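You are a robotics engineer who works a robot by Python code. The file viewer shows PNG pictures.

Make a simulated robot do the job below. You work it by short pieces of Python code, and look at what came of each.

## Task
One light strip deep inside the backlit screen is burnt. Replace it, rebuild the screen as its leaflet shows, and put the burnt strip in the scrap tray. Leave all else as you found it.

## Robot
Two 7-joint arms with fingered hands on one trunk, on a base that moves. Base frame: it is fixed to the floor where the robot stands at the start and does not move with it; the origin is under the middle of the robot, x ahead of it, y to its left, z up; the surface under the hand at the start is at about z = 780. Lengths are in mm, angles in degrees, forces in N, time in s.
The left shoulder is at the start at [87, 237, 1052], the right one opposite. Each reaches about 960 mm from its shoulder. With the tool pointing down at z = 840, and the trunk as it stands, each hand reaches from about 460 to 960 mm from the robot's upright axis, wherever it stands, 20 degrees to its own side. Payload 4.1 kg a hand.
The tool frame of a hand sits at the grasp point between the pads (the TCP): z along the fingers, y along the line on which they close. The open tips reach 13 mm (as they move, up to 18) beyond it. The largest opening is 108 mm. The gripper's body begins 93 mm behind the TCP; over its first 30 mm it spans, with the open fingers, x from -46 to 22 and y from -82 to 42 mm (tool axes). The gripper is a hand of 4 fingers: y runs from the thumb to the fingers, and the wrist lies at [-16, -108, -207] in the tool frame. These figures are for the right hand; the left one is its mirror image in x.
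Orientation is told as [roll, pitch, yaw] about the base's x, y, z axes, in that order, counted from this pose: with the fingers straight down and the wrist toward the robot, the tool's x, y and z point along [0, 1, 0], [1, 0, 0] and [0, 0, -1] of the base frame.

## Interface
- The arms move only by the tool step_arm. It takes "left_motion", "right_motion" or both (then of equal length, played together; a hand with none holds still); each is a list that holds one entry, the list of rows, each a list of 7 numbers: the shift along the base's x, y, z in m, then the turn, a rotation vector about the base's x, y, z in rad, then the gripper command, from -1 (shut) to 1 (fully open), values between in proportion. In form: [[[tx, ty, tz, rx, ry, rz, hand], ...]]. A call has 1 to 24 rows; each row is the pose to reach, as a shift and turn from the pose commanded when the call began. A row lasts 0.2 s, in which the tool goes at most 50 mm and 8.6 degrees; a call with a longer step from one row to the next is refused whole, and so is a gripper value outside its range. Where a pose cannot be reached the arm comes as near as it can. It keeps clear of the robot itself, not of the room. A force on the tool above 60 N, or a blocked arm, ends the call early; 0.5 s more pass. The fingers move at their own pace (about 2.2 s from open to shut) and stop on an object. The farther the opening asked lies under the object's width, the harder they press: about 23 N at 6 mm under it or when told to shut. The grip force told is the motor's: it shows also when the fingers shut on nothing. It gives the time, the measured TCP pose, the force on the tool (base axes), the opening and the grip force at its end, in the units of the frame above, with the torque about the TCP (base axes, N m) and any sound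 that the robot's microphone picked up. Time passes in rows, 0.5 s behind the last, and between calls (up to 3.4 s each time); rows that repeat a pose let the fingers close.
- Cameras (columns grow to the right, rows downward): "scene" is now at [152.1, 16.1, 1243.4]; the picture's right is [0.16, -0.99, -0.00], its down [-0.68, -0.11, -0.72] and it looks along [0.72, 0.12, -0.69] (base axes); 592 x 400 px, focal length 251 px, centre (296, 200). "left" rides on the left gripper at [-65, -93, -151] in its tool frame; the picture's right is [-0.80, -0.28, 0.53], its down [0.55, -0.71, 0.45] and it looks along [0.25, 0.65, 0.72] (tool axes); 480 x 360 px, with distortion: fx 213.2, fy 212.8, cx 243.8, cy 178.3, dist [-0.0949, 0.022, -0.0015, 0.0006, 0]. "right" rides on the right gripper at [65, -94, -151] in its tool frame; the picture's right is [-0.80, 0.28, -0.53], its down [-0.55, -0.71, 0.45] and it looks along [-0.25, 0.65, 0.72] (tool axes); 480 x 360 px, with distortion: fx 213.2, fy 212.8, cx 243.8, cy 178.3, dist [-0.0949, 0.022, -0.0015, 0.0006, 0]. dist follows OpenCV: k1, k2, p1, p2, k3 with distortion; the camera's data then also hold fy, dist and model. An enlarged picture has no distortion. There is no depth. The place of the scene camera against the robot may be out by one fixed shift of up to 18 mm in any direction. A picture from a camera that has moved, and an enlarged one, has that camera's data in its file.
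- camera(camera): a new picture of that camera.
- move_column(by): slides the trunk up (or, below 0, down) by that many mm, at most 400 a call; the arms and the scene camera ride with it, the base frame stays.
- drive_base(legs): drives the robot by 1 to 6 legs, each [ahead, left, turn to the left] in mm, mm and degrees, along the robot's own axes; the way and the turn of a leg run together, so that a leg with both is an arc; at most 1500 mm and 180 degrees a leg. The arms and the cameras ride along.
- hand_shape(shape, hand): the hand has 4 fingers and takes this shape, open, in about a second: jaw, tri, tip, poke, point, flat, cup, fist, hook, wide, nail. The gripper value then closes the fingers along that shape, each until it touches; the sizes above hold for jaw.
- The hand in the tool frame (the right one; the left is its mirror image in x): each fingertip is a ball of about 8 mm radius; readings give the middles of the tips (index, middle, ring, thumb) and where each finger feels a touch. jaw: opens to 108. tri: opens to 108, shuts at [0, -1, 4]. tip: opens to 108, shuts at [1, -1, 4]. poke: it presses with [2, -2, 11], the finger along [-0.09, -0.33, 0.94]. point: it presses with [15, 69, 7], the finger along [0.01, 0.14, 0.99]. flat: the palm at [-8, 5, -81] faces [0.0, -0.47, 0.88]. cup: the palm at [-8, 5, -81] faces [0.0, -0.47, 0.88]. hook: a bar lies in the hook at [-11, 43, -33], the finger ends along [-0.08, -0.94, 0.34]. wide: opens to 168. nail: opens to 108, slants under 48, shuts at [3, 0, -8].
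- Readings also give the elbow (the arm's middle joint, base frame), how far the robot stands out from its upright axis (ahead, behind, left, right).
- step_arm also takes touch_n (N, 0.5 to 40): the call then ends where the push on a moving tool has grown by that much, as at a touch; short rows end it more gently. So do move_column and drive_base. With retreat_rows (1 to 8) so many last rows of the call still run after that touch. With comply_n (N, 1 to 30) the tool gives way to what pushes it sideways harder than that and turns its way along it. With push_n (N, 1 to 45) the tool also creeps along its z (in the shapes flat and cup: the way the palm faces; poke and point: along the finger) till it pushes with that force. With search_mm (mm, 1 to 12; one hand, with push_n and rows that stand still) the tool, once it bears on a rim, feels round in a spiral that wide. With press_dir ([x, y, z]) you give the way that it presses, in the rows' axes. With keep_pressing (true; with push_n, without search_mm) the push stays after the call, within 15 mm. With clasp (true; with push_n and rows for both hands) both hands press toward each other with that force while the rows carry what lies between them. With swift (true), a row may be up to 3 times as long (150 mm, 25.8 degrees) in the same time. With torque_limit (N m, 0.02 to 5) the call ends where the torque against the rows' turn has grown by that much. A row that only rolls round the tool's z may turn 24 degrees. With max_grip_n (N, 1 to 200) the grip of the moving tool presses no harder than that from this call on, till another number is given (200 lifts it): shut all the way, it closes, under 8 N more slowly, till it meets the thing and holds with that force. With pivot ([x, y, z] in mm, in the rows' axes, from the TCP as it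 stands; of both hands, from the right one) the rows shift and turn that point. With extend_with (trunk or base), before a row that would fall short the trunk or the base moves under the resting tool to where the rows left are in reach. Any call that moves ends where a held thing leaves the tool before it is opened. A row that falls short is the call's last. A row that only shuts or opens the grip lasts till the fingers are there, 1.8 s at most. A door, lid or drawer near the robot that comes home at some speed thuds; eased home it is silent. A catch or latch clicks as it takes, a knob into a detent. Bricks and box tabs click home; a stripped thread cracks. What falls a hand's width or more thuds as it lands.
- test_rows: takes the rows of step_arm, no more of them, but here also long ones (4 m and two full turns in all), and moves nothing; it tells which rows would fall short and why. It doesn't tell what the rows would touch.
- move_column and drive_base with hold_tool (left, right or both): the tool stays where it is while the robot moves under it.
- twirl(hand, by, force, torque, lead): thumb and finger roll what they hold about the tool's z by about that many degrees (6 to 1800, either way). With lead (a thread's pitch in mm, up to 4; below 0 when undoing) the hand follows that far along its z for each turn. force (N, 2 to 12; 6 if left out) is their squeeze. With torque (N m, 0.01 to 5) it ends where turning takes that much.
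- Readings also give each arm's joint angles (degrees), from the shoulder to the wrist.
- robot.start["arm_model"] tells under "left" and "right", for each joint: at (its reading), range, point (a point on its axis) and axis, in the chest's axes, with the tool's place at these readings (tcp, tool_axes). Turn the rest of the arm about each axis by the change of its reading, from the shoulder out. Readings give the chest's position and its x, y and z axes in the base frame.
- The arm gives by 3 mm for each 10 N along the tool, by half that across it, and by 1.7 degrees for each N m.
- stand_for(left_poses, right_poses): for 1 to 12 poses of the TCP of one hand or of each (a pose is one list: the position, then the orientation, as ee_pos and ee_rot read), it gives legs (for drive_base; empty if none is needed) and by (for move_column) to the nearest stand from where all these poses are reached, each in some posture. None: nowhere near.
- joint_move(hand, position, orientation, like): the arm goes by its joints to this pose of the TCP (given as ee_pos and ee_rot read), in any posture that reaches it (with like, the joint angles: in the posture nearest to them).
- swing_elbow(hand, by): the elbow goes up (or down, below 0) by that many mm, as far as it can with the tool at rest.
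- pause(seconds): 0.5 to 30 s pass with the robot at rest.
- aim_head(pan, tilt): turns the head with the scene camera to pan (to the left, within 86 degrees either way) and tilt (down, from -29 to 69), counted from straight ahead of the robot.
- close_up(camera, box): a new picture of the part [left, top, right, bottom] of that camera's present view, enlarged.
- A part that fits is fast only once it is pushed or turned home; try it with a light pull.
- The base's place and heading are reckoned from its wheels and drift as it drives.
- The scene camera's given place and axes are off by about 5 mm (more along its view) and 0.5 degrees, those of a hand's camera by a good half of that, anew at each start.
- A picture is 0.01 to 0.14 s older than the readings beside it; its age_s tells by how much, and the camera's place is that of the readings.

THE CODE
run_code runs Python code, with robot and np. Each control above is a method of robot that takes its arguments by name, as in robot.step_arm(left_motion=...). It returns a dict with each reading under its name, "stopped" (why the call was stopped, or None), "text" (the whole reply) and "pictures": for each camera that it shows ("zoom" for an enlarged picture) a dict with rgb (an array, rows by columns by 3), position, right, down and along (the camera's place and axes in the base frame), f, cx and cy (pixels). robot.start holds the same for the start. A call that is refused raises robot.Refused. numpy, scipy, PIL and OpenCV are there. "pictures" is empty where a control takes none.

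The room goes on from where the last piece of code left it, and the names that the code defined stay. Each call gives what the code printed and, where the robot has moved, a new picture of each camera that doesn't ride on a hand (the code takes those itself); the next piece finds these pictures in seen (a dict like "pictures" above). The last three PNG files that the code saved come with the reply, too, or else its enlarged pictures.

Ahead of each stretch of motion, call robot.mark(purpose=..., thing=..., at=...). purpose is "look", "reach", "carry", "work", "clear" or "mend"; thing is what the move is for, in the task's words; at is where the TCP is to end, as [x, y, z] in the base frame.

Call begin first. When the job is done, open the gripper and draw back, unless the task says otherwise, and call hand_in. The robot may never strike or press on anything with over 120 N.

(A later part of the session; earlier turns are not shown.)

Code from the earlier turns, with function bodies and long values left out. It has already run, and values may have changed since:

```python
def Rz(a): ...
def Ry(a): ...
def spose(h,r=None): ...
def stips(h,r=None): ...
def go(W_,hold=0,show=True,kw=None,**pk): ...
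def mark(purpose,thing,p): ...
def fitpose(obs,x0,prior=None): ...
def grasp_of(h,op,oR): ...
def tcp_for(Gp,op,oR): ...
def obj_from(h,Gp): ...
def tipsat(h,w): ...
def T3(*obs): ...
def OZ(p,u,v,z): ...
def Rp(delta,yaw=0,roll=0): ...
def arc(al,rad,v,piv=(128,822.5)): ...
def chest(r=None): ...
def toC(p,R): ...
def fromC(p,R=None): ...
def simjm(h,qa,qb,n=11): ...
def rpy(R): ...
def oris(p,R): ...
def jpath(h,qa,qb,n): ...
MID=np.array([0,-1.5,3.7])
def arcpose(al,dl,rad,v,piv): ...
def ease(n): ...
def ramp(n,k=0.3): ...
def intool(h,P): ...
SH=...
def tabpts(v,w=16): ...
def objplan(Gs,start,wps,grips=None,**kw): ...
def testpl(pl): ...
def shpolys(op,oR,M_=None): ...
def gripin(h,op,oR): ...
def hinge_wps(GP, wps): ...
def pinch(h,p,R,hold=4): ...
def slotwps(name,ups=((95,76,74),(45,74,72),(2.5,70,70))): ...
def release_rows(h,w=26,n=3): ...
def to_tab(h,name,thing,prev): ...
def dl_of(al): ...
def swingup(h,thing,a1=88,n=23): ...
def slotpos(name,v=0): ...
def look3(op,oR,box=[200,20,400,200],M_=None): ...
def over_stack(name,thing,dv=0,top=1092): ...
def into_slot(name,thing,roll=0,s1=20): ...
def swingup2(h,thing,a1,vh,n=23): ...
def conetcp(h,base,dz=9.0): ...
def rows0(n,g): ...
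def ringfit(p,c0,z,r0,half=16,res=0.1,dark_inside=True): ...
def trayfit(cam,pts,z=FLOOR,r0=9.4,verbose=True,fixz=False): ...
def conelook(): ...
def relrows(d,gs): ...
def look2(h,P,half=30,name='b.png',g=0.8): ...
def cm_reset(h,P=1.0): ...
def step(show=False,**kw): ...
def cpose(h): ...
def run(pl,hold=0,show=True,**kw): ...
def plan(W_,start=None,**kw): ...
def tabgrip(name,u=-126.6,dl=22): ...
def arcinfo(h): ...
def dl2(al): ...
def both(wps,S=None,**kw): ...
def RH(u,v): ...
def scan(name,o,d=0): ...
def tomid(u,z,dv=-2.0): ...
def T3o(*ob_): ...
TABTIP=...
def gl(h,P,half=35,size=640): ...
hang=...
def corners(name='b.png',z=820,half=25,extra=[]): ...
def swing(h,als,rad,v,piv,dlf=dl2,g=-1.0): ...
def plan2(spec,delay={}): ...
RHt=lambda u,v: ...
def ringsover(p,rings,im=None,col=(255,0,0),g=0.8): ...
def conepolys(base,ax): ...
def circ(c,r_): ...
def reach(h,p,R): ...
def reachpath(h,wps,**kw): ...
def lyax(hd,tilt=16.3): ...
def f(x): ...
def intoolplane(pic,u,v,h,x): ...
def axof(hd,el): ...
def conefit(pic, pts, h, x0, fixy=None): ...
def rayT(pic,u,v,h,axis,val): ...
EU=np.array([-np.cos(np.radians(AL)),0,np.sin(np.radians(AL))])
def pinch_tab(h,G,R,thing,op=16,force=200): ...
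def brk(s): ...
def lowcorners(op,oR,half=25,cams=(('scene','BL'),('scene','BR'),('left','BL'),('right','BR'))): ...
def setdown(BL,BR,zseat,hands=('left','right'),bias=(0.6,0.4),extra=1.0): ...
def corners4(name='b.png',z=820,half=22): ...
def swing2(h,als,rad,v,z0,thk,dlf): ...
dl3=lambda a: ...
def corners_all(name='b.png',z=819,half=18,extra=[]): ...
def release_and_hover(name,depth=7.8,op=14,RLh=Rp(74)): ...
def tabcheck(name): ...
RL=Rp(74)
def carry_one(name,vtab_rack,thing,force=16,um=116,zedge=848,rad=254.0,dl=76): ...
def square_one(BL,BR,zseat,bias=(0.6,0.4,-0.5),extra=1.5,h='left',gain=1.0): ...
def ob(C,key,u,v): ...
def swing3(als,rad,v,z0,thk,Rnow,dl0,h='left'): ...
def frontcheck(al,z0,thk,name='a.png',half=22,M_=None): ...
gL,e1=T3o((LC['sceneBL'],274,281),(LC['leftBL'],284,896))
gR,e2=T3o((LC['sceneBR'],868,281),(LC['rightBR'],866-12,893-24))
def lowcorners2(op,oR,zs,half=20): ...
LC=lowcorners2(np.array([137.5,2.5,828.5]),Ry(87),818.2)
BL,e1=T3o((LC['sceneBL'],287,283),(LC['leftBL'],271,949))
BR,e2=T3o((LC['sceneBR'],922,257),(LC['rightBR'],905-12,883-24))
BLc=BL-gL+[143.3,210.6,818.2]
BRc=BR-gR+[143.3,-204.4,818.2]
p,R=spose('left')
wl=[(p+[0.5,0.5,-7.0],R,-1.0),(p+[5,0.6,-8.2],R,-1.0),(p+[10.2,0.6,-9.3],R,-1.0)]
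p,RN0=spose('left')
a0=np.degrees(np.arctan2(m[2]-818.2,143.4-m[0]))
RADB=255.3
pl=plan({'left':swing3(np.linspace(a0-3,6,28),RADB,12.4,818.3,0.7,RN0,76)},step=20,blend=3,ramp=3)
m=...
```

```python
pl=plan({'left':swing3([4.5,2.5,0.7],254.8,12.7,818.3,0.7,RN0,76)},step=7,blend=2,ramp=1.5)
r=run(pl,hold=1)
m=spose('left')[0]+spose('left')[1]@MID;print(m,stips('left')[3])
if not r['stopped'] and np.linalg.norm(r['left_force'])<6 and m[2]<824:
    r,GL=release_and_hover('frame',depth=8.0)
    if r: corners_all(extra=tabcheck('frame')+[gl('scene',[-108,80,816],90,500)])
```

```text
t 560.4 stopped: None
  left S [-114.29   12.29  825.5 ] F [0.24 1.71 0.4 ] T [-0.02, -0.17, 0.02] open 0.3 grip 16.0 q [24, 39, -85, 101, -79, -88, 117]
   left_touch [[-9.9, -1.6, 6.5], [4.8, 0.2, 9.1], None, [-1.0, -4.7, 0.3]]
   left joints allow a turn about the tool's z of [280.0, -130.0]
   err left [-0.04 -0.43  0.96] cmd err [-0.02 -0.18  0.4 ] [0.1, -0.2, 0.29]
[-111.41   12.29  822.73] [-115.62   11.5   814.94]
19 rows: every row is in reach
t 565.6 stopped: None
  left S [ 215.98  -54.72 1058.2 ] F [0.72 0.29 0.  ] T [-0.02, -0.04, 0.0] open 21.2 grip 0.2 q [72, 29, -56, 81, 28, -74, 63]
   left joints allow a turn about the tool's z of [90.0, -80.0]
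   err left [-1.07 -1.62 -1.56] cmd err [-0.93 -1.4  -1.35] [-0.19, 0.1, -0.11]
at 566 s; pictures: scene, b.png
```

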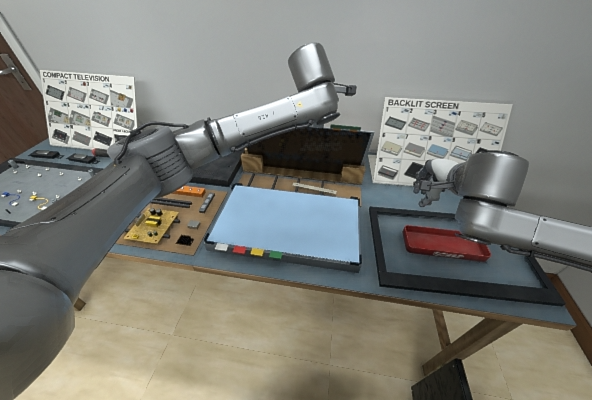

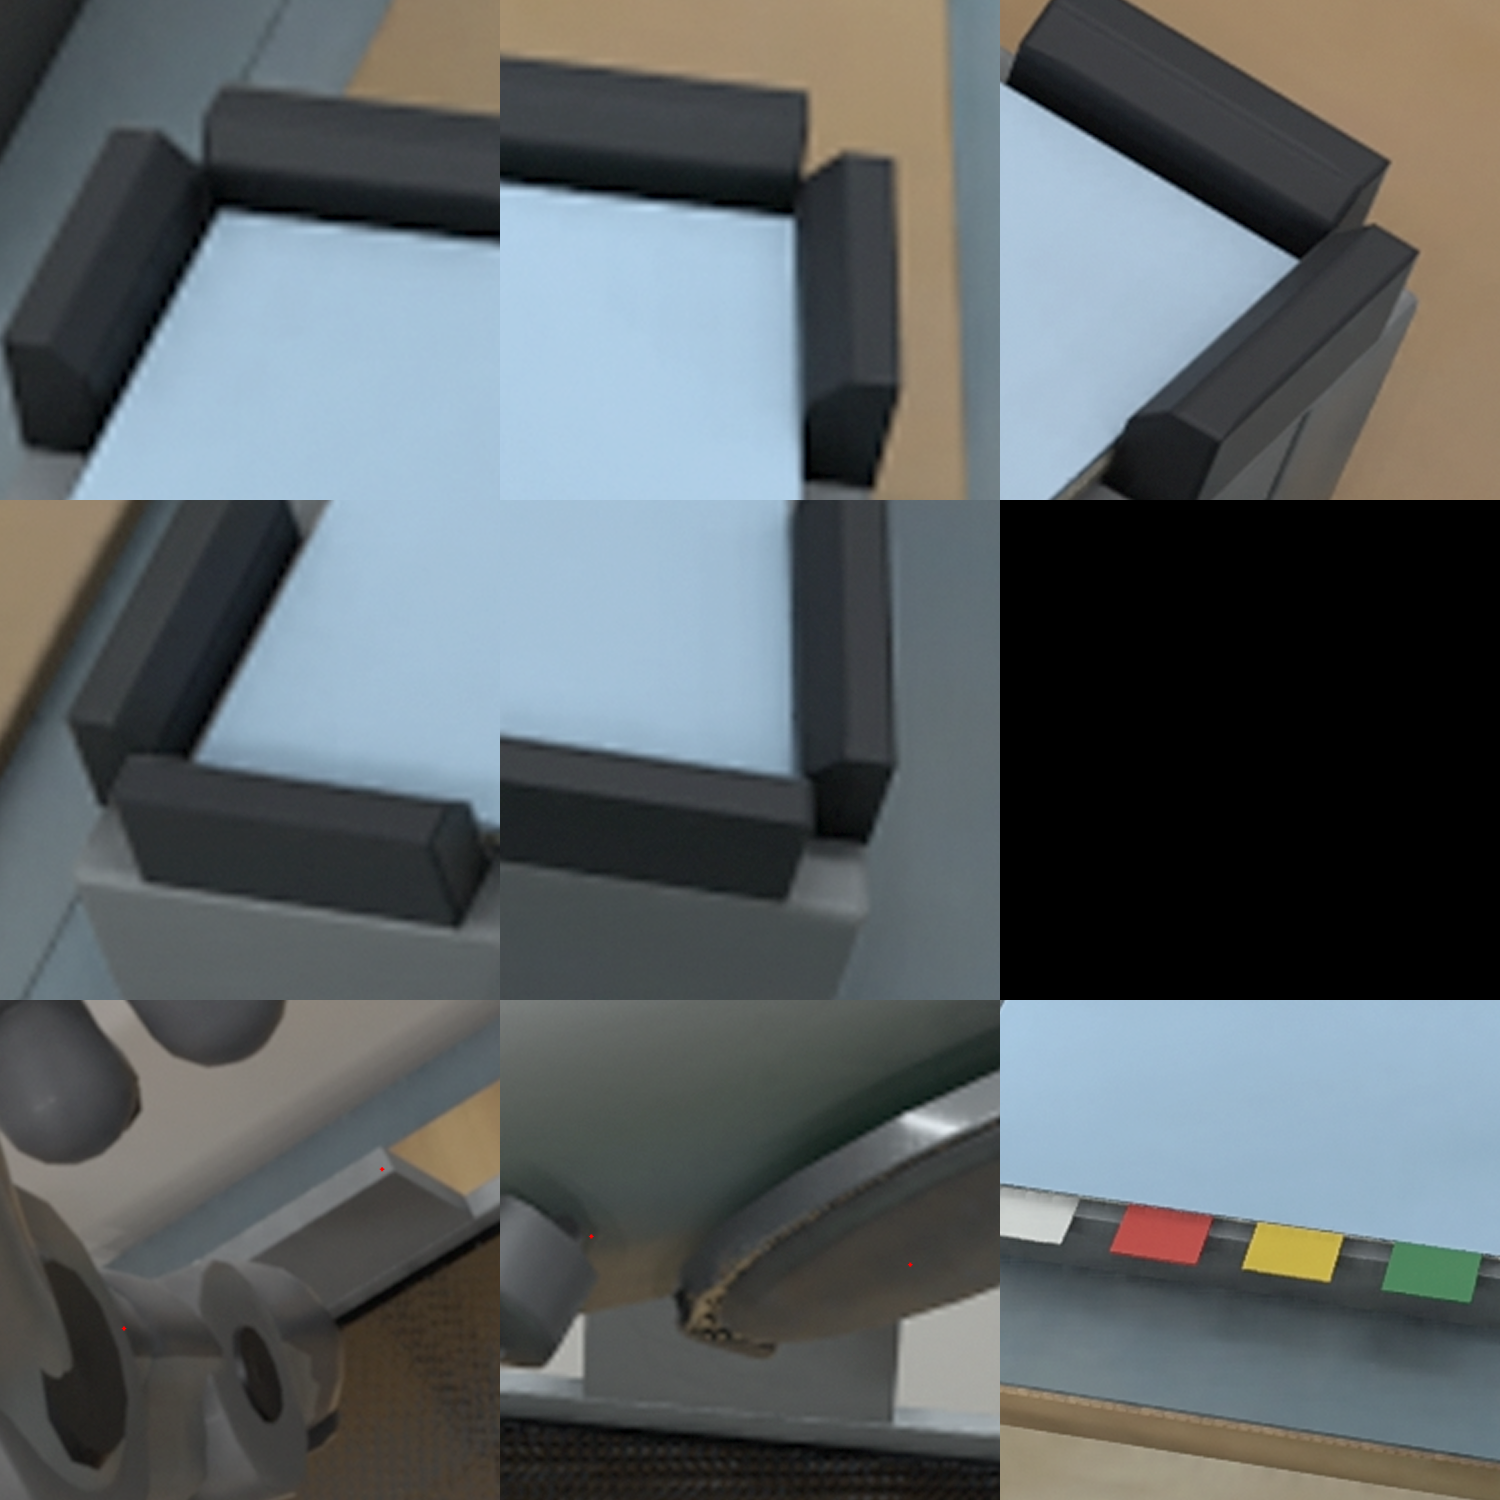

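```python
r=pinch_tab('left',GL+[0.3,0.3,0.0],RL,'middle frame',force=16)
m=spose('left')[0]+spose('left')[1]@MID;dep=(TABTIP['frame']-m)@EU;print(m,'depth',dep)
tc=r.get('left_touch')
if tc and all(tc[i] is not None for i in(0,1,3)) and 5<dep<11:
    r,GP=carry_one('frame',-53.1,'middle frame',rad=261.5-dep,zedge=840,um=118)
    op,oR=hang(85,GP);print(op,GP)
    b,l,rr=look3(op,oR,[190,90,390,260])
    LC=lowcorners2(op,oR,819.0,25)
```

```text
t 566.8 stopped: None
  left S [ 225.08  -54.18 1036.8 ] F [ 0.12  0.7  -0.3 ] T [0.01, 0.01, 0.01] open 16.6 grip 0.1 q [71, 28, -56, 78, 27, -72, 63]
   left joints allow a turn about the tool's z of [90.0, -80.0]
   err left [ 1.12 -1.38  0.11] cmd err [ 0.53 -0.65  0.05] [-0.19, -0.0, -0.01]
t 568.5 stopped: None
  left S [ 225.11  -54.09 1036.7 ] F [-0.12 -0.7   0.1 ] T [-0.02, -0.04, -0.05] open 0.4 grip 16.3 q [71, 28, -56, 78, 27, -72, 63]
   left_mean force [-0.05, 0.12, 0.24]
   left_touch [[-7.4, 1.0, 4.7], [10.6, 1.7, 3.4], None, [-1.0, -1.5, 2.3]]
   right_mean force [0.03, 0.05, 0.02]
   left joints allow a turn about the tool's z of [90.0, -80.0]
[[ 232.2   -62.79 1035.23]
 [ 231.75  -43.19 1034.93]
 [ 217.48  -56.1  1031.4 ]]
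[ 224.69  -54.1  1032.73] depth 8.505614135281979
27 rows: every row is in reach
t 576.8 stopped: None
  left S [ 119.31  -36.81 1096.9 ] F [ 0.99 -0.84 -0.4 ] T [-0.02, 0.05, -0.03] open 0.0 grip 15.8 q [70, 37, -52, 105, 33, -90, 69]
   left_mean force [0.11, -0.15, -0.51]
   left_touch [[-8.9, 0.6, 4.1], [9.9, 1.3, 3.1], None, [-0.4, -2.2, 2.5]]
   right_mean force [-0.31, 0.07, -0.12]
   left joints allow a turn about the tool's z of [160.0, -110.0]
   err left [ 0.75  1.19 -0.05] cmd err [ 0.4   1.09 -0.06] [0.1, 0.3, -0.03]
[140.78   3.7  840.92] {'left': array([-252.99,  -40.5 ,    0.  ])}
at 577 s; pictures: scene, a.png, b.png
```

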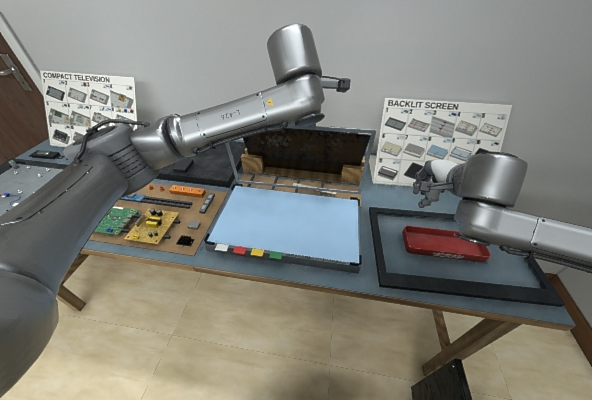

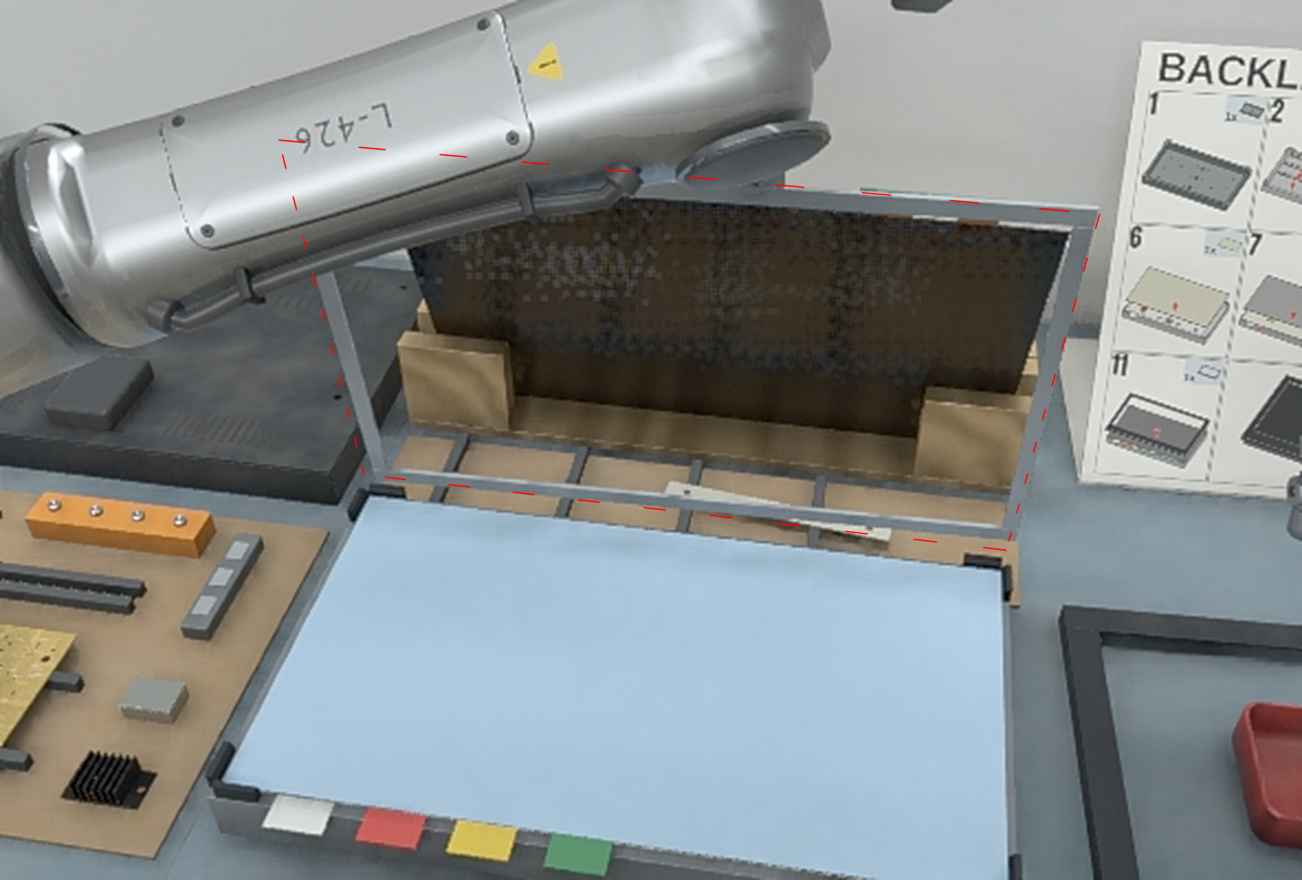

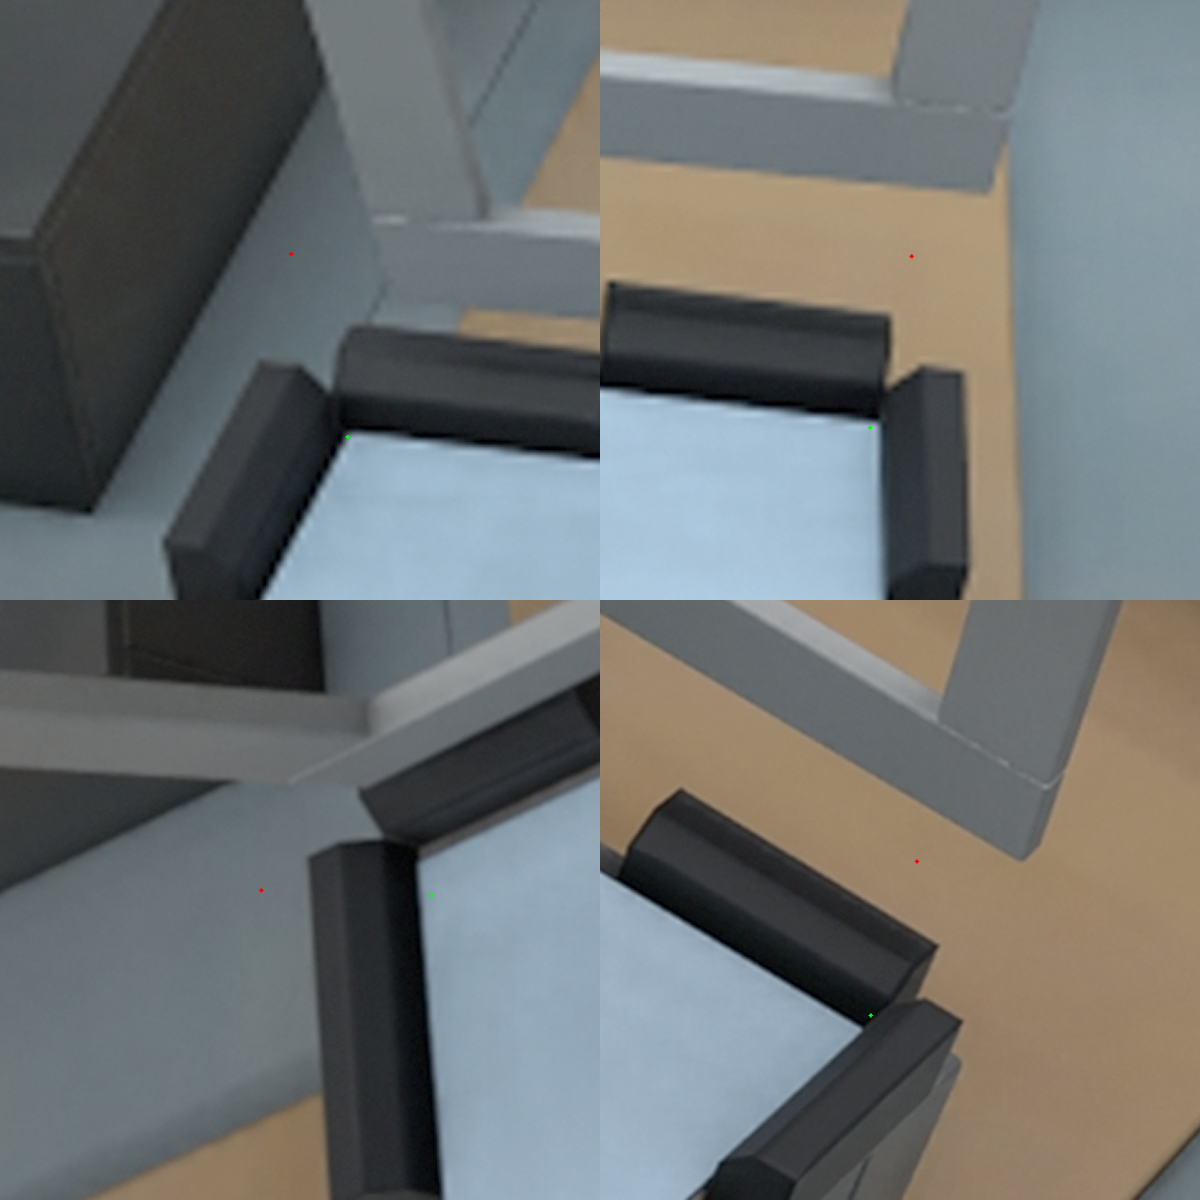

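```python
BL,e1=T3o((LC['sceneBL'],393+3,298+5),(LC['leftBL'],361+8,787+33));BR,e2=T3o((LC['sceneBR'],989-2,192+6),(LC['rightBR'],1022-12,860-24));print(BL,e1,BR,e2,np.linalg.norm(BL-BR))
print('ref',T3o((LC['sceneBL'],349+3,432+5),(LC['leftBL'],418+8,859+33)))
LT=lowcorners(op+[0,-6,0],Ry(85),half=25,cams=(('scene','TR'),('left','TL')))
wl,rad,voff=square_one(BL+[1.5,0,0],BR+[1.5,0,0],819.2,bias=(0,0,0),extra=0)
```

```text
[144.68 204.78 833.64] [0.3, 0.3] [ 142.96 -208.96  846.58] [0.2, 0.2] 413.9528482917792
ref (array([143.39, 210.47, 819.24]), [0.4, 0.4])
rot deg [ 1.79 -0.    0.24] centre [145.32  -2.09 840.11] rad 253.0122039436114 voff -42.708749341828145 alpha 84.00304062730194
at 577 s; pictures: b.png
```

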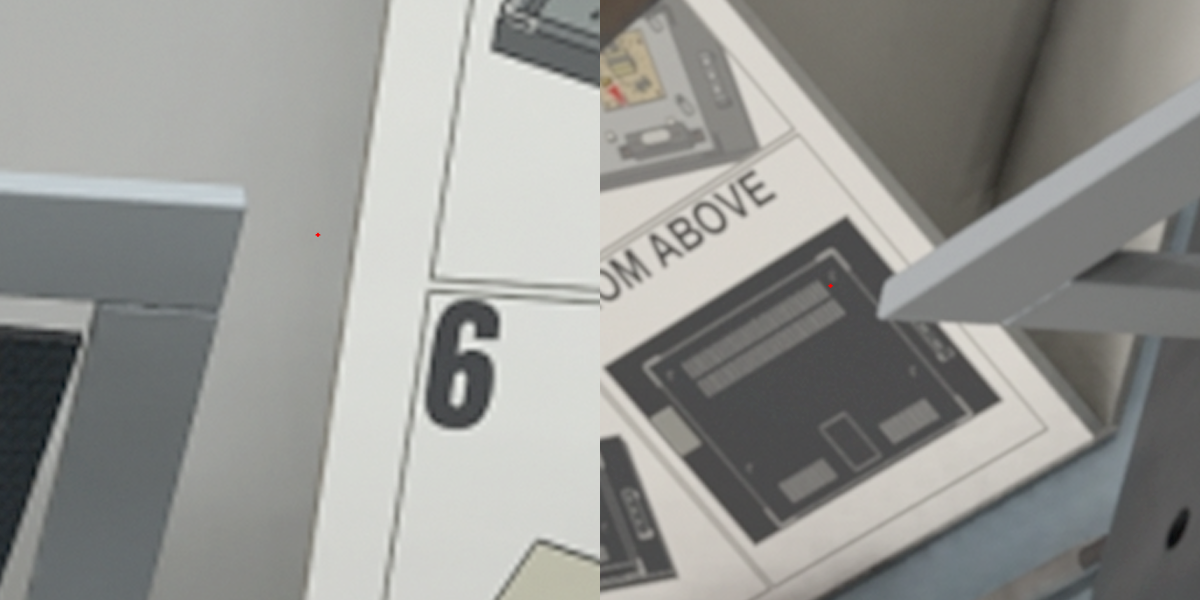

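```python
def ob2(C,key,u,v,zf=-1.5):
    c=C[key];return (SH[key[-2:]]+[0,0,zf],c,u-c['off'][0],v-c['off'][1])
obs=[ob2(LC,'sceneBL',396,303),ob2(LC,'leftBL',369,820),ob2(LC,'sceneBR',987,198),ob2(LC,'rightBR',1010,836),ob2(LT,'sceneTR',245,212),ob2(LT,'leftTL',880,327)]
op2,oR2=fitpose(obs,[145,-2,840,0,84,0]);print(gripin('left',op2,oR2))
wl,rad,voff=square_one(op2+oR2@SH['BL'],op2+oR2@SH['BR'],819.2,bias=(0,0,0),extra=0)
w0=(wl[0][0]+[-1.0,0,-3.3],wl[0][1],-1.0);print(w0[0])
mark('carry','middle frame',w0[0])
r=go({'left':[w0]},step=4,astep=0.6,blend=2,hold=2)
LC=lowcorners2(np.array([136.0,2.5,828.7]),Ry(85),819.0)
```

```text
fit [147.04, -1.8, 838.35, -1.19, 83.93, -1.02] res [-8.3, -3.3, -0.1, -4.7, -5.1, 4.6, 9.3, 13.1, -2.7, -9.1, 1.4, 5.0]
[-255.23  -41.33   -1.38]
rot deg [ 1.43  0.   -0.04] centre [147.04  -1.8  838.35] rad 255.22945911886998 voff -41.327399874841916 alpha 83.62573004691396
[ 109.74  -38.93 1086.3 ]
t 578.7 stopped: None
  left S [ 109.5   -39.53 1086.4 ] F [ 0.82 -0.05 -0.5 ] T [-0.0, 0.02, 0.01] open 0.0 grip 15.9 q [69, 37, -54, 106, 31, -91, 69]
   left_mean force [0.31, 0.45, -0.38]
   left_touch [[-9.8, -0.4, 4.0], [10.2, 1.0, 2.6], None, [-0.7, -3.0, 3.5]]
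   right_mean force [0.23, 0.09, -0.1]
   left joints allow a turn about the tool's z of [170.0, -110.0]
   err left [-0.24 -0.6   0.1 ] cmd err [-0.1  -0.24  0.04] [-0.17, -0.01, 0.05]
at 579 s; pictures: scene, b.png
```

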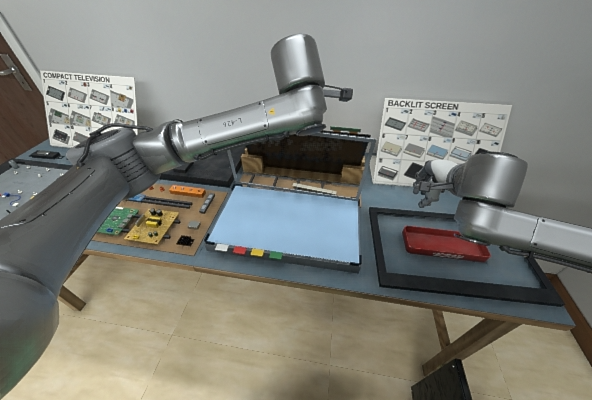

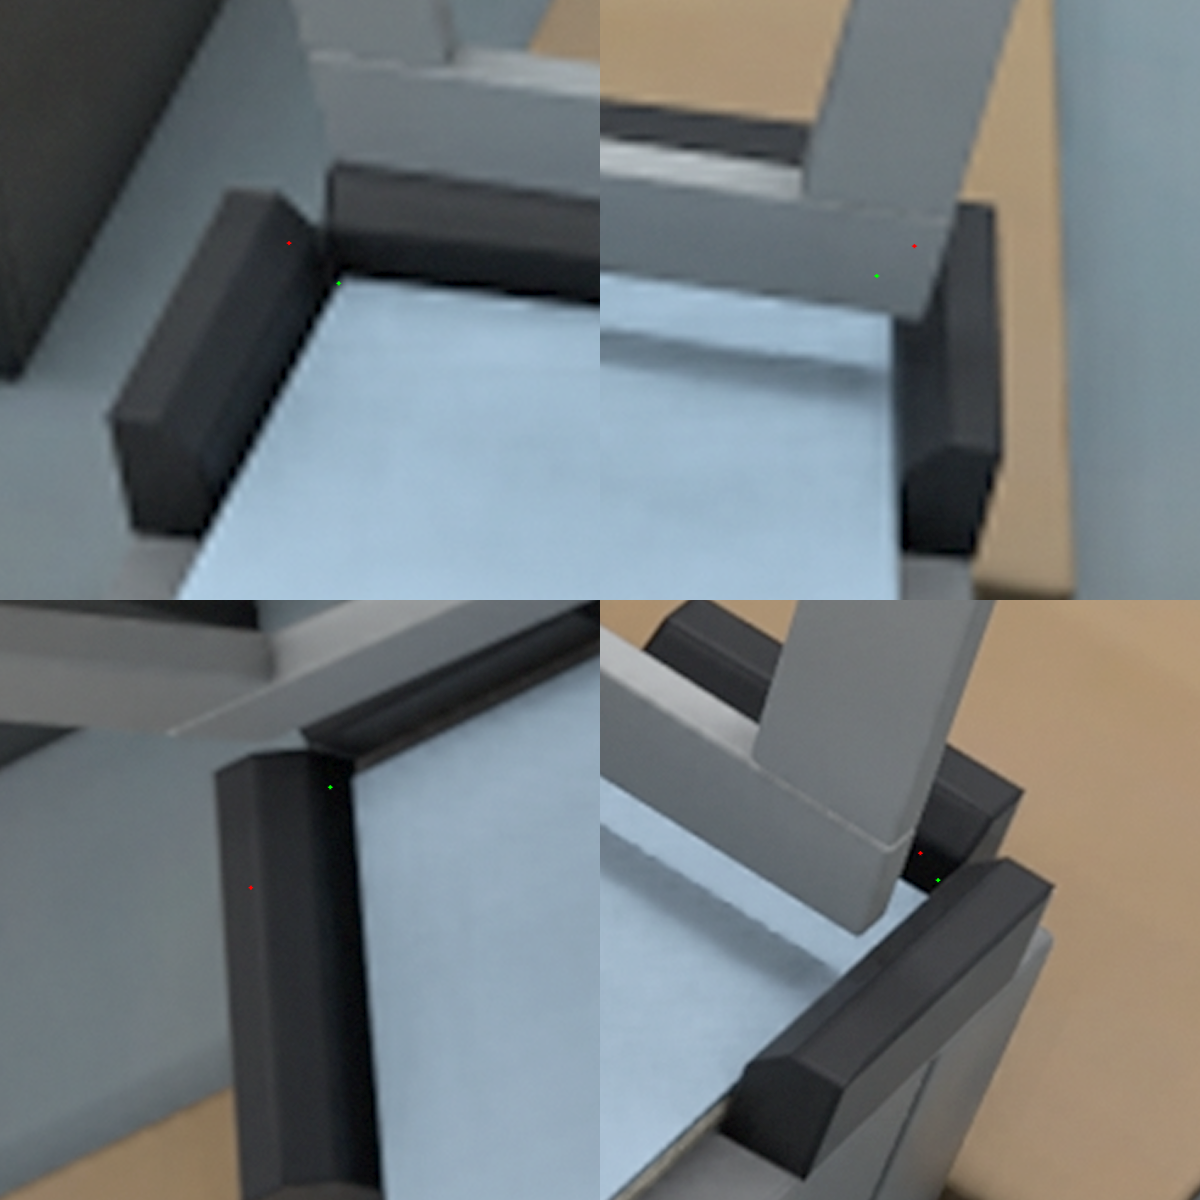

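```python
bs=np.array([339-344,284-278]);bl_=np.array([330-354,787-777])
BL,e1=T3o((LC['sceneBL'],333-2,160+6),(LC['leftBL'],259-24+4,741+10));BR,e2=T3o((LC['sceneBR'],920-2,323+6),(LC['rightBR'],857-12,936-24));print(BL,e1,BR,e2,np.linalg.norm(BL-BR))
print('seam L',T3o((LC['sceneBL'],308-2,57+6),(LC['leftBL'],170-20,735+10)),'seam R',T3o((LC['sceneBR'],954-2,215+6),(LC['rightBR'],890-12,849-24)))
print('ref',T3o((LC['sceneBL'],344-2,278+6),(LC['leftBL'],354-20,777+10)))
print('bracket',T3o((LC['sceneBL'],335-2,163+6),(LC['leftBL'],301-20,731+10)))
```

```text
[143.41 209.58 829.36] [0.1, 0.1] [ 127.57 -204.94  829.37] [0.3, 0.3] 414.8169509124615
seam L (array([142.14, 209.2 , 839.11]), [0.1, 0.1]) seam R (array([ 126.19, -205.21,  840.08]), [0.0, 0.0])
ref (array([143.18, 210.27, 819.01]), [0.0, 0.0])
bracket (array([144.47, 209.33, 827.04]), [1.1, 1.1])
at 579 s; pictures: none, as the robot has not moved
```

```python
p,R=spose('left');c=(BL+BR)/2+[1.5,0,0];Q=Rz(1.7)
p1=c+[-3.5,0.2,0]+Q@(p-c)
wl=[(p1+[0,0,-1.5],Q@R,-1.0),(p1+[0,0,-8.3],Q@R,-1.0)]
r=go({'left':wl},step=3,astep=0.6,blend=1,ramp=1,hold=1)
LC=lowcorners2(np.array([132.0,2.5,821.1]),Ry(85),819.0)
```

```text
t 580.6 stopped: None
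  left S [ 107.64  -39.77 1078.9 ] F [0.34 0.73 1.4 ] T [0.02, 0.02, 0.0] open 0.0 grip 16.4 q [69, 36, -54, 106, 30, -92, 71]
   left_touch [[-10.7, 0.6, 4.3], [8.6, 1.6, 3.2], None, [-0.9, -2.4, 3.0]]
   left joints allow a turn about the tool's z of [180.0, -100.0]
   err left [0.38 0.36 0.8 ] cmd err [0.11 0.1  0.23] [0.11, -0.4, -0.28]
at 581 s; pictures: scene, b.png
```

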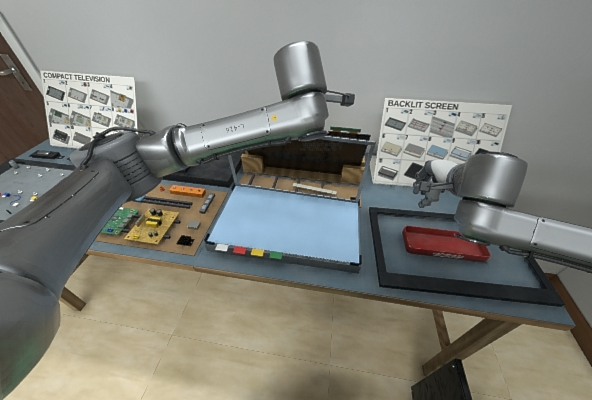

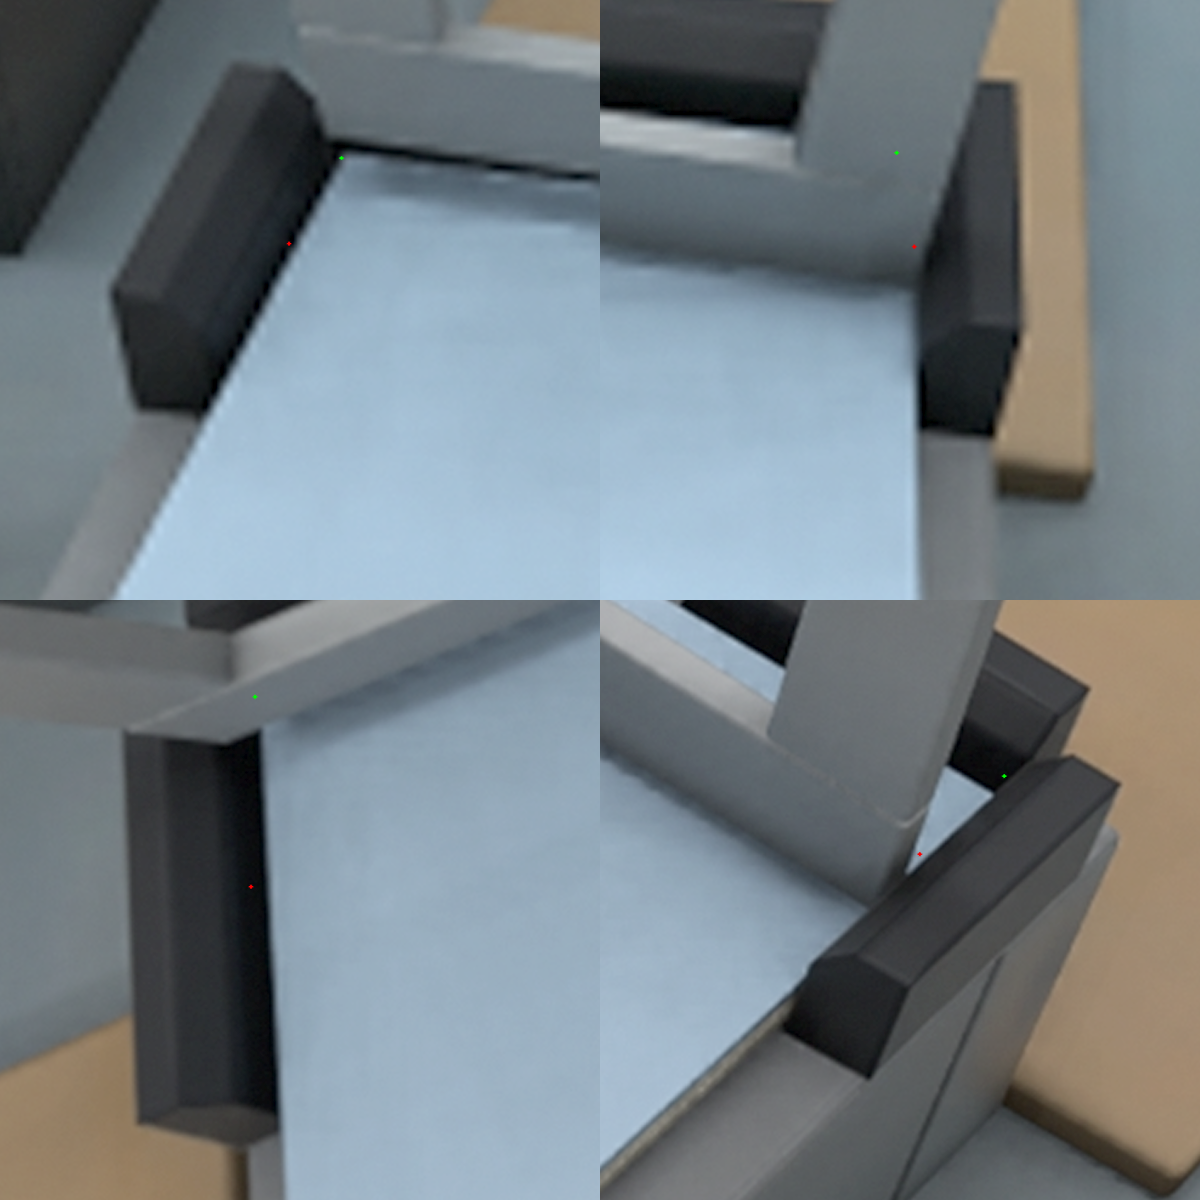

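```python
import inspect
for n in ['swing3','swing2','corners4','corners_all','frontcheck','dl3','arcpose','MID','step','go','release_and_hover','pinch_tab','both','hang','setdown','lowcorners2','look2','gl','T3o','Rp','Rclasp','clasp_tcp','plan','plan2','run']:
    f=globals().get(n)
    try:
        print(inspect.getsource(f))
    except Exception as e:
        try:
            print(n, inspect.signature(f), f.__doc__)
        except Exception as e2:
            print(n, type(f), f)
print(spose('left'), cpose('left'))
corners4()
```

```text
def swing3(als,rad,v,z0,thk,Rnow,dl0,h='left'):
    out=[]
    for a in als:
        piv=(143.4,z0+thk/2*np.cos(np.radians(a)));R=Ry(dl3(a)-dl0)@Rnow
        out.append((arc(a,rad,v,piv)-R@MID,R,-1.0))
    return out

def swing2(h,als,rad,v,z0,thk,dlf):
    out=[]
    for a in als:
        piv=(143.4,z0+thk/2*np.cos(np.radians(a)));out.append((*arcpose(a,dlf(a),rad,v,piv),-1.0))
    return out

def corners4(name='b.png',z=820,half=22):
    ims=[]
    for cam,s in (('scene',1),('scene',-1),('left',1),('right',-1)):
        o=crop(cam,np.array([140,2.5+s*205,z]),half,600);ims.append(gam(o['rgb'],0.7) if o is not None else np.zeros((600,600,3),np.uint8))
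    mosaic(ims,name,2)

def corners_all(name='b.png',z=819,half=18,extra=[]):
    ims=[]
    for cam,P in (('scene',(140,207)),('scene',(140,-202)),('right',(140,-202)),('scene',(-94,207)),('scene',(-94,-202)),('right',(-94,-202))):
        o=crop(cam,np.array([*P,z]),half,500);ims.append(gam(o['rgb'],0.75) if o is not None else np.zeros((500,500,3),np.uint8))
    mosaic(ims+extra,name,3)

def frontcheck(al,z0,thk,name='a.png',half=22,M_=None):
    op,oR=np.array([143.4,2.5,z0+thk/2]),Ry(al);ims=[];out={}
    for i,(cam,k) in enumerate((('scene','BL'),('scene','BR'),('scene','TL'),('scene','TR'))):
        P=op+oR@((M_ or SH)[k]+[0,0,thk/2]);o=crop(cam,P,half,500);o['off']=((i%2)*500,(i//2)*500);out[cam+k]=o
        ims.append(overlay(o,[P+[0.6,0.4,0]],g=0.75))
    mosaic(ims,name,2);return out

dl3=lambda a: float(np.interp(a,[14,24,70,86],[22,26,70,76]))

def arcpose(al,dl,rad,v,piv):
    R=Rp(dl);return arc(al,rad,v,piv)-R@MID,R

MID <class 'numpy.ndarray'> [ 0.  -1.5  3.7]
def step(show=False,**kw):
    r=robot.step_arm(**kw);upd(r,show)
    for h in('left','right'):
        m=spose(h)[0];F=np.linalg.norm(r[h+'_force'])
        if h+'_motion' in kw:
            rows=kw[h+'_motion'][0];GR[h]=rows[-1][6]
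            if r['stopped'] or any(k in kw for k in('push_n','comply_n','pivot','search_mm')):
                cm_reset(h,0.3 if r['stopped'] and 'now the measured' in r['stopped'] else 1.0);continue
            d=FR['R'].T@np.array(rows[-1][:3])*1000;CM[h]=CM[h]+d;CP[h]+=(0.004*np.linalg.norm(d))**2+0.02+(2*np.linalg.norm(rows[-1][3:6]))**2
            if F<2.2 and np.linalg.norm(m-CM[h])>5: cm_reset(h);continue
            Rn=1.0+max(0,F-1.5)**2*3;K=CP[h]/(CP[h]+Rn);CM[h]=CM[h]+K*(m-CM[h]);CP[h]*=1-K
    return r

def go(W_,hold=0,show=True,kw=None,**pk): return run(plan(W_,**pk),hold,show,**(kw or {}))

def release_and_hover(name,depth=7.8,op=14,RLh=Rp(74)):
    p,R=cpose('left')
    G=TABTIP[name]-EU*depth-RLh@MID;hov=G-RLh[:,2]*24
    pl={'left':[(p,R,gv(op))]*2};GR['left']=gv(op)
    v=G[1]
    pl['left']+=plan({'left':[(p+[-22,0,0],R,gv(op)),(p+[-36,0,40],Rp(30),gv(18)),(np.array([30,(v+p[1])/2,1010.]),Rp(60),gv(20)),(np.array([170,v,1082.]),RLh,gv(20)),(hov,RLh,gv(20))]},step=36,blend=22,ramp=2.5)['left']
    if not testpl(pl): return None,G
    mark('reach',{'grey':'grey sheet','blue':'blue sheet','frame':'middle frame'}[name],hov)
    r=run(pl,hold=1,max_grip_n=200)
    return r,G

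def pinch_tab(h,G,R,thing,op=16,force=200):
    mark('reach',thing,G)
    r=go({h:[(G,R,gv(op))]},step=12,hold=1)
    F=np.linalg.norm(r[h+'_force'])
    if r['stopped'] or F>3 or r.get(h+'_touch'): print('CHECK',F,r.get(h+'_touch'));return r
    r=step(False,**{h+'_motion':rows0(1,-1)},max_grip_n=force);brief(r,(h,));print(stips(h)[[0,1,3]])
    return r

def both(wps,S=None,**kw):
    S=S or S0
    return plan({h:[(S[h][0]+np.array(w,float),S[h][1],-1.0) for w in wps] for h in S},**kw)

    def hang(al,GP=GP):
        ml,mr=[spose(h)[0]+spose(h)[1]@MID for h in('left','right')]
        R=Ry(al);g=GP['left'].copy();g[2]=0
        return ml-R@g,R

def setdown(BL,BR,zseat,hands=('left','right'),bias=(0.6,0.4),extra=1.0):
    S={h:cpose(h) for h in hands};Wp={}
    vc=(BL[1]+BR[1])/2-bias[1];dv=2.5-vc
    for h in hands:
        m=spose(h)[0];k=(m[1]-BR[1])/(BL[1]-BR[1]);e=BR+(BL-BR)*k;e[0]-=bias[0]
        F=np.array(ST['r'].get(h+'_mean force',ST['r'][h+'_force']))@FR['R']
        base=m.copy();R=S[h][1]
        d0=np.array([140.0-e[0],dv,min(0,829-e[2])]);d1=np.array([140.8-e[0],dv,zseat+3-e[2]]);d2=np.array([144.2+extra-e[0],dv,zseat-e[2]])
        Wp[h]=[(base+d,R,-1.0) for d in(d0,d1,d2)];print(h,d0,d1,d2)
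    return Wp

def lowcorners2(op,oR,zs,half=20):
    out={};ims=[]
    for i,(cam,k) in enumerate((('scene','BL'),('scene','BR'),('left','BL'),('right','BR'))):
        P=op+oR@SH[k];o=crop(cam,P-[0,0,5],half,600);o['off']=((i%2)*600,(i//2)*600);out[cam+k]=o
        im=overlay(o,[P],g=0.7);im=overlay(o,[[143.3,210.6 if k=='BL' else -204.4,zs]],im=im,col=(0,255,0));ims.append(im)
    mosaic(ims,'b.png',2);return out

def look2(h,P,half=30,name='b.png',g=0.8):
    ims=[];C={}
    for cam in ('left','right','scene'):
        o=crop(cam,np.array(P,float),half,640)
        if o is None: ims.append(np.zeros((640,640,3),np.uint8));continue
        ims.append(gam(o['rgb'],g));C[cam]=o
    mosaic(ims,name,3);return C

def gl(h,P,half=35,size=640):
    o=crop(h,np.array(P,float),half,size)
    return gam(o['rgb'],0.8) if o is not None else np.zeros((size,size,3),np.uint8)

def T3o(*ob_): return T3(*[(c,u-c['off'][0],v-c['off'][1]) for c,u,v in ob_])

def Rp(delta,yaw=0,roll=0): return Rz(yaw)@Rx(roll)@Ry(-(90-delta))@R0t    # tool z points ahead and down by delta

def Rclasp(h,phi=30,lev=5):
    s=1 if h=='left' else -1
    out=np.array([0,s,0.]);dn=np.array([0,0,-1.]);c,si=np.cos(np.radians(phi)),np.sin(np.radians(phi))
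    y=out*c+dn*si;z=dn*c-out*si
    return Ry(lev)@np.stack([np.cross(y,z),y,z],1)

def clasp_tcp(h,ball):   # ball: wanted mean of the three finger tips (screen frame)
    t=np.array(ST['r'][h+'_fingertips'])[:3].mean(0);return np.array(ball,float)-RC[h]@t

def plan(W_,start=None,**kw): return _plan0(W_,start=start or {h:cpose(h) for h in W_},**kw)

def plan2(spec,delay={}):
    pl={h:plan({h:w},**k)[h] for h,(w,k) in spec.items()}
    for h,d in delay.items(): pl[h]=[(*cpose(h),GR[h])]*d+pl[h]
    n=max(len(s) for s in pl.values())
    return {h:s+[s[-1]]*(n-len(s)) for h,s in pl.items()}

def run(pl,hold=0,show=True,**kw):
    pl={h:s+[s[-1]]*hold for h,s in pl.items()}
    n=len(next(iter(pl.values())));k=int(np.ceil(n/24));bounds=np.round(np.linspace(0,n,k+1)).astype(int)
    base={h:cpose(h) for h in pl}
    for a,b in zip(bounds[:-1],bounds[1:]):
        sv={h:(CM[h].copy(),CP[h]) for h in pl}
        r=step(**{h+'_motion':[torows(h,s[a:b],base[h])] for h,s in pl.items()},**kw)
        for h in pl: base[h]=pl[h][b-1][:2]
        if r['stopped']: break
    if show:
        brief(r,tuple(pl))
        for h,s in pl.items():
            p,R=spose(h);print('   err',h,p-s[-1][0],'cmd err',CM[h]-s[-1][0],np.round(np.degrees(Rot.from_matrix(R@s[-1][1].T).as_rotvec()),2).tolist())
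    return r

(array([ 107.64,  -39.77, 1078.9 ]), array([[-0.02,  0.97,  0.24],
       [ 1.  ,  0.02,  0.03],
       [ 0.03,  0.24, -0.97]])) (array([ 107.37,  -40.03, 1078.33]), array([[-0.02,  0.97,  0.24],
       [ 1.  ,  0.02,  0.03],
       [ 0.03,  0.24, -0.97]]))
at 581 s; pictures: b.png
```

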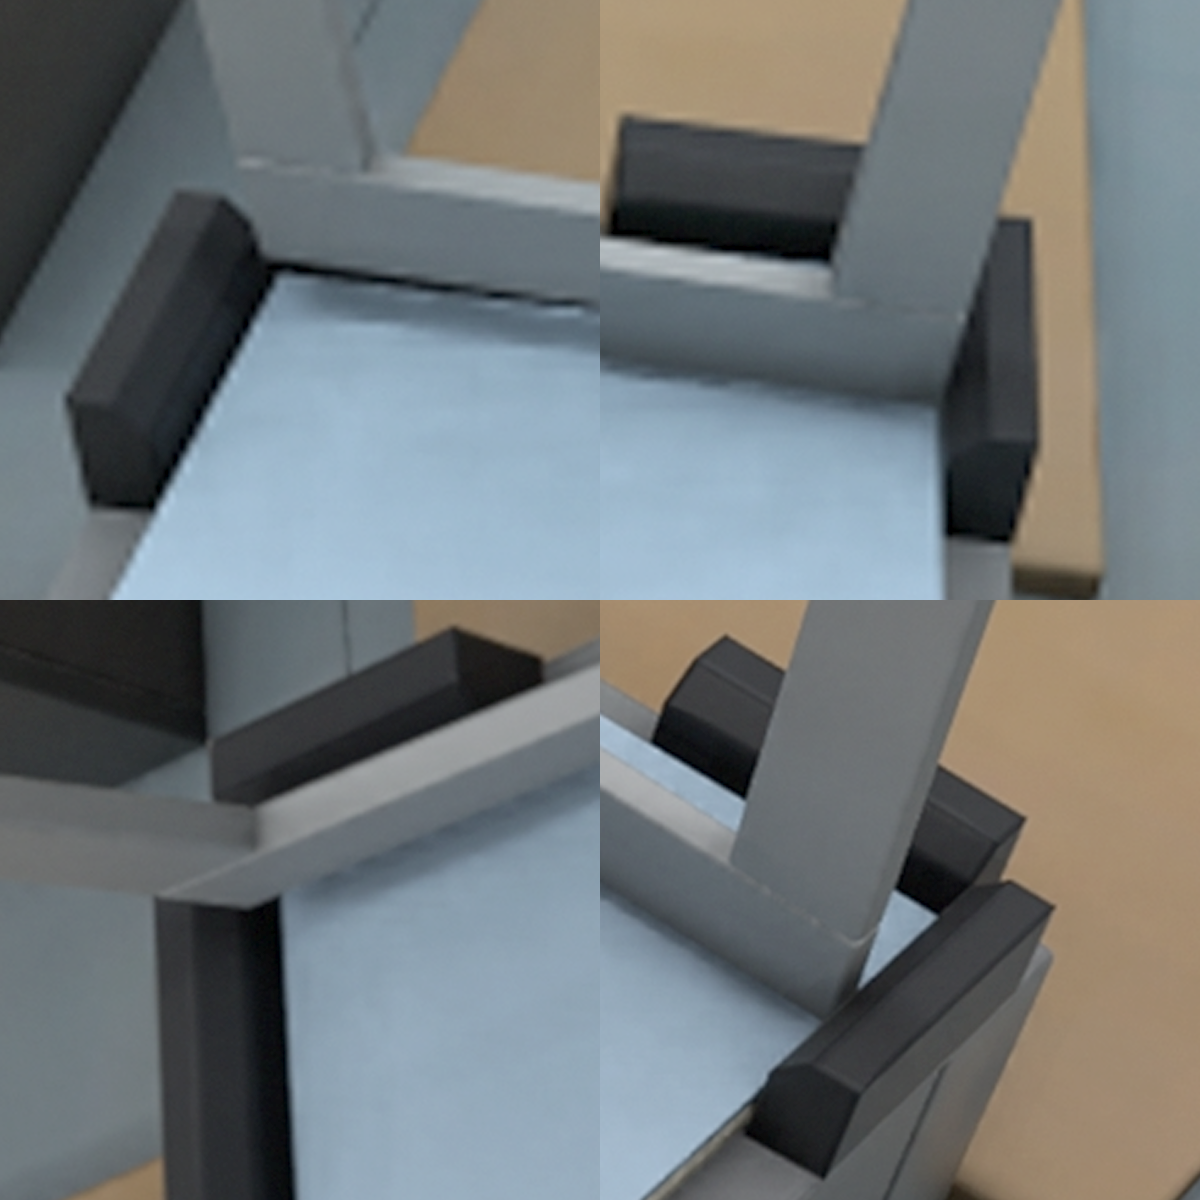

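```python
p,R=cpose('left')
R2=Rz(1.2)@R
tg=p+[11.5,0,-1.0]
mark('carry','middle frame',tg)
r=go({'left':[(tg,R2,-1.0)]},step=4,hold=2,kw=dict(touch_n=6))
print(r['text'])
corners4()
```

```text
t 582.5 stopped: None
  left S [ 117.69  -38.91 1078.8 ] F [-0.78  2.46  2.9 ] T [-0.03, -0.0, -0.02] open 0.1 grip 16.0 q [69, 35, -54, 104, 29, -92, 71]
   left_mean force [-0.7, 2.41, 3.08]
   left_touch [[-8.6, -0.2, 2.9], [9.3, 1.2, 3.2], None, [-1.3, -3.2, 3.3]]
   right_mean force [0.25, 0.11, -0.45]
   left joints allow a turn about the tool's z of [160.0, -110.0]
   err left [-1.18  1.11  1.47] cmd err [-0.02  0.02  0.03] [-0.0, 0.1, 0.5]
time_s: 582.5
left_ee_pos: [745.0, 89.6, 1078.8]
left_ee_rot: [1.5, -14.0, 20.6]
left_force: [-1.5, 2.1, 2.9]
left_mean force: [-0.7, 2.41, 3.08]
left_ft_torque: [-0.03, -0.01, -0.02]
left_opening: 0.1
left_grasp_force: 16.0
left_shape: tri
left_fingertips: [[-10.0, 5.1, 4.1], [9.3, 6.1, 4.0], [26.9, -6.0, -70.6], [-0.8, -8.5, 2.5]]
left_touch: [[-8.6, -0.2, 2.9], [9.3, 1.2, 3.2], -, [-1.3, -3.2, 3.3]]
left_joint angles: [69.4, 35.4, -54.5, 103.7, 29.4, -92.5, 71.1]
left_elbow: [368.6, 270.6, 1129.9]
right_ee_pos: [752.8, -221.0, 959.9]
right_ee_rot: [0.3, -12.3, 17.9]
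right_force: [0.6, 0.5, -0.1]
right_mean force: [0.25, 0.11, -0.45]
right_ft_torque: [0.02, 0.03, -0.03]
right_opening: 22.4
right_grasp_force: 0.0
right_shape: tri
right_fingertips: [[8.9, 19.4, 3.5], [-10.2, 19.4, 3.7], [-27.3, -8.3, -60.2], [-1.6, -20.1, 2.9]]
right_joint angles: [54.0, 64.2, -65.6, 124.6, 25.0, -71.5, 81.9]
right_elbow: [528.9, -613.6, 1133.7]
left joints allow a turn about the tool's z of: [160.0, -110.0]
trunk travel left (down, up): [-703.0, 237.0]
robot x, y, heading: [61.6, -209.9, 17.9]
stands out: [787.0, 289.0, 429.0, 598.0]
chest position: [63.0, -207.6, 1196.8]
chest axes: [[0.9515, 0.3076, -0.0041], [-0.3076, 0.9515, 0.0005], [0.004, 0.0008, 1.0]]
head pan, tilt: [9.2, 43.4]
at 582 s; pictures: scene, b.png
```

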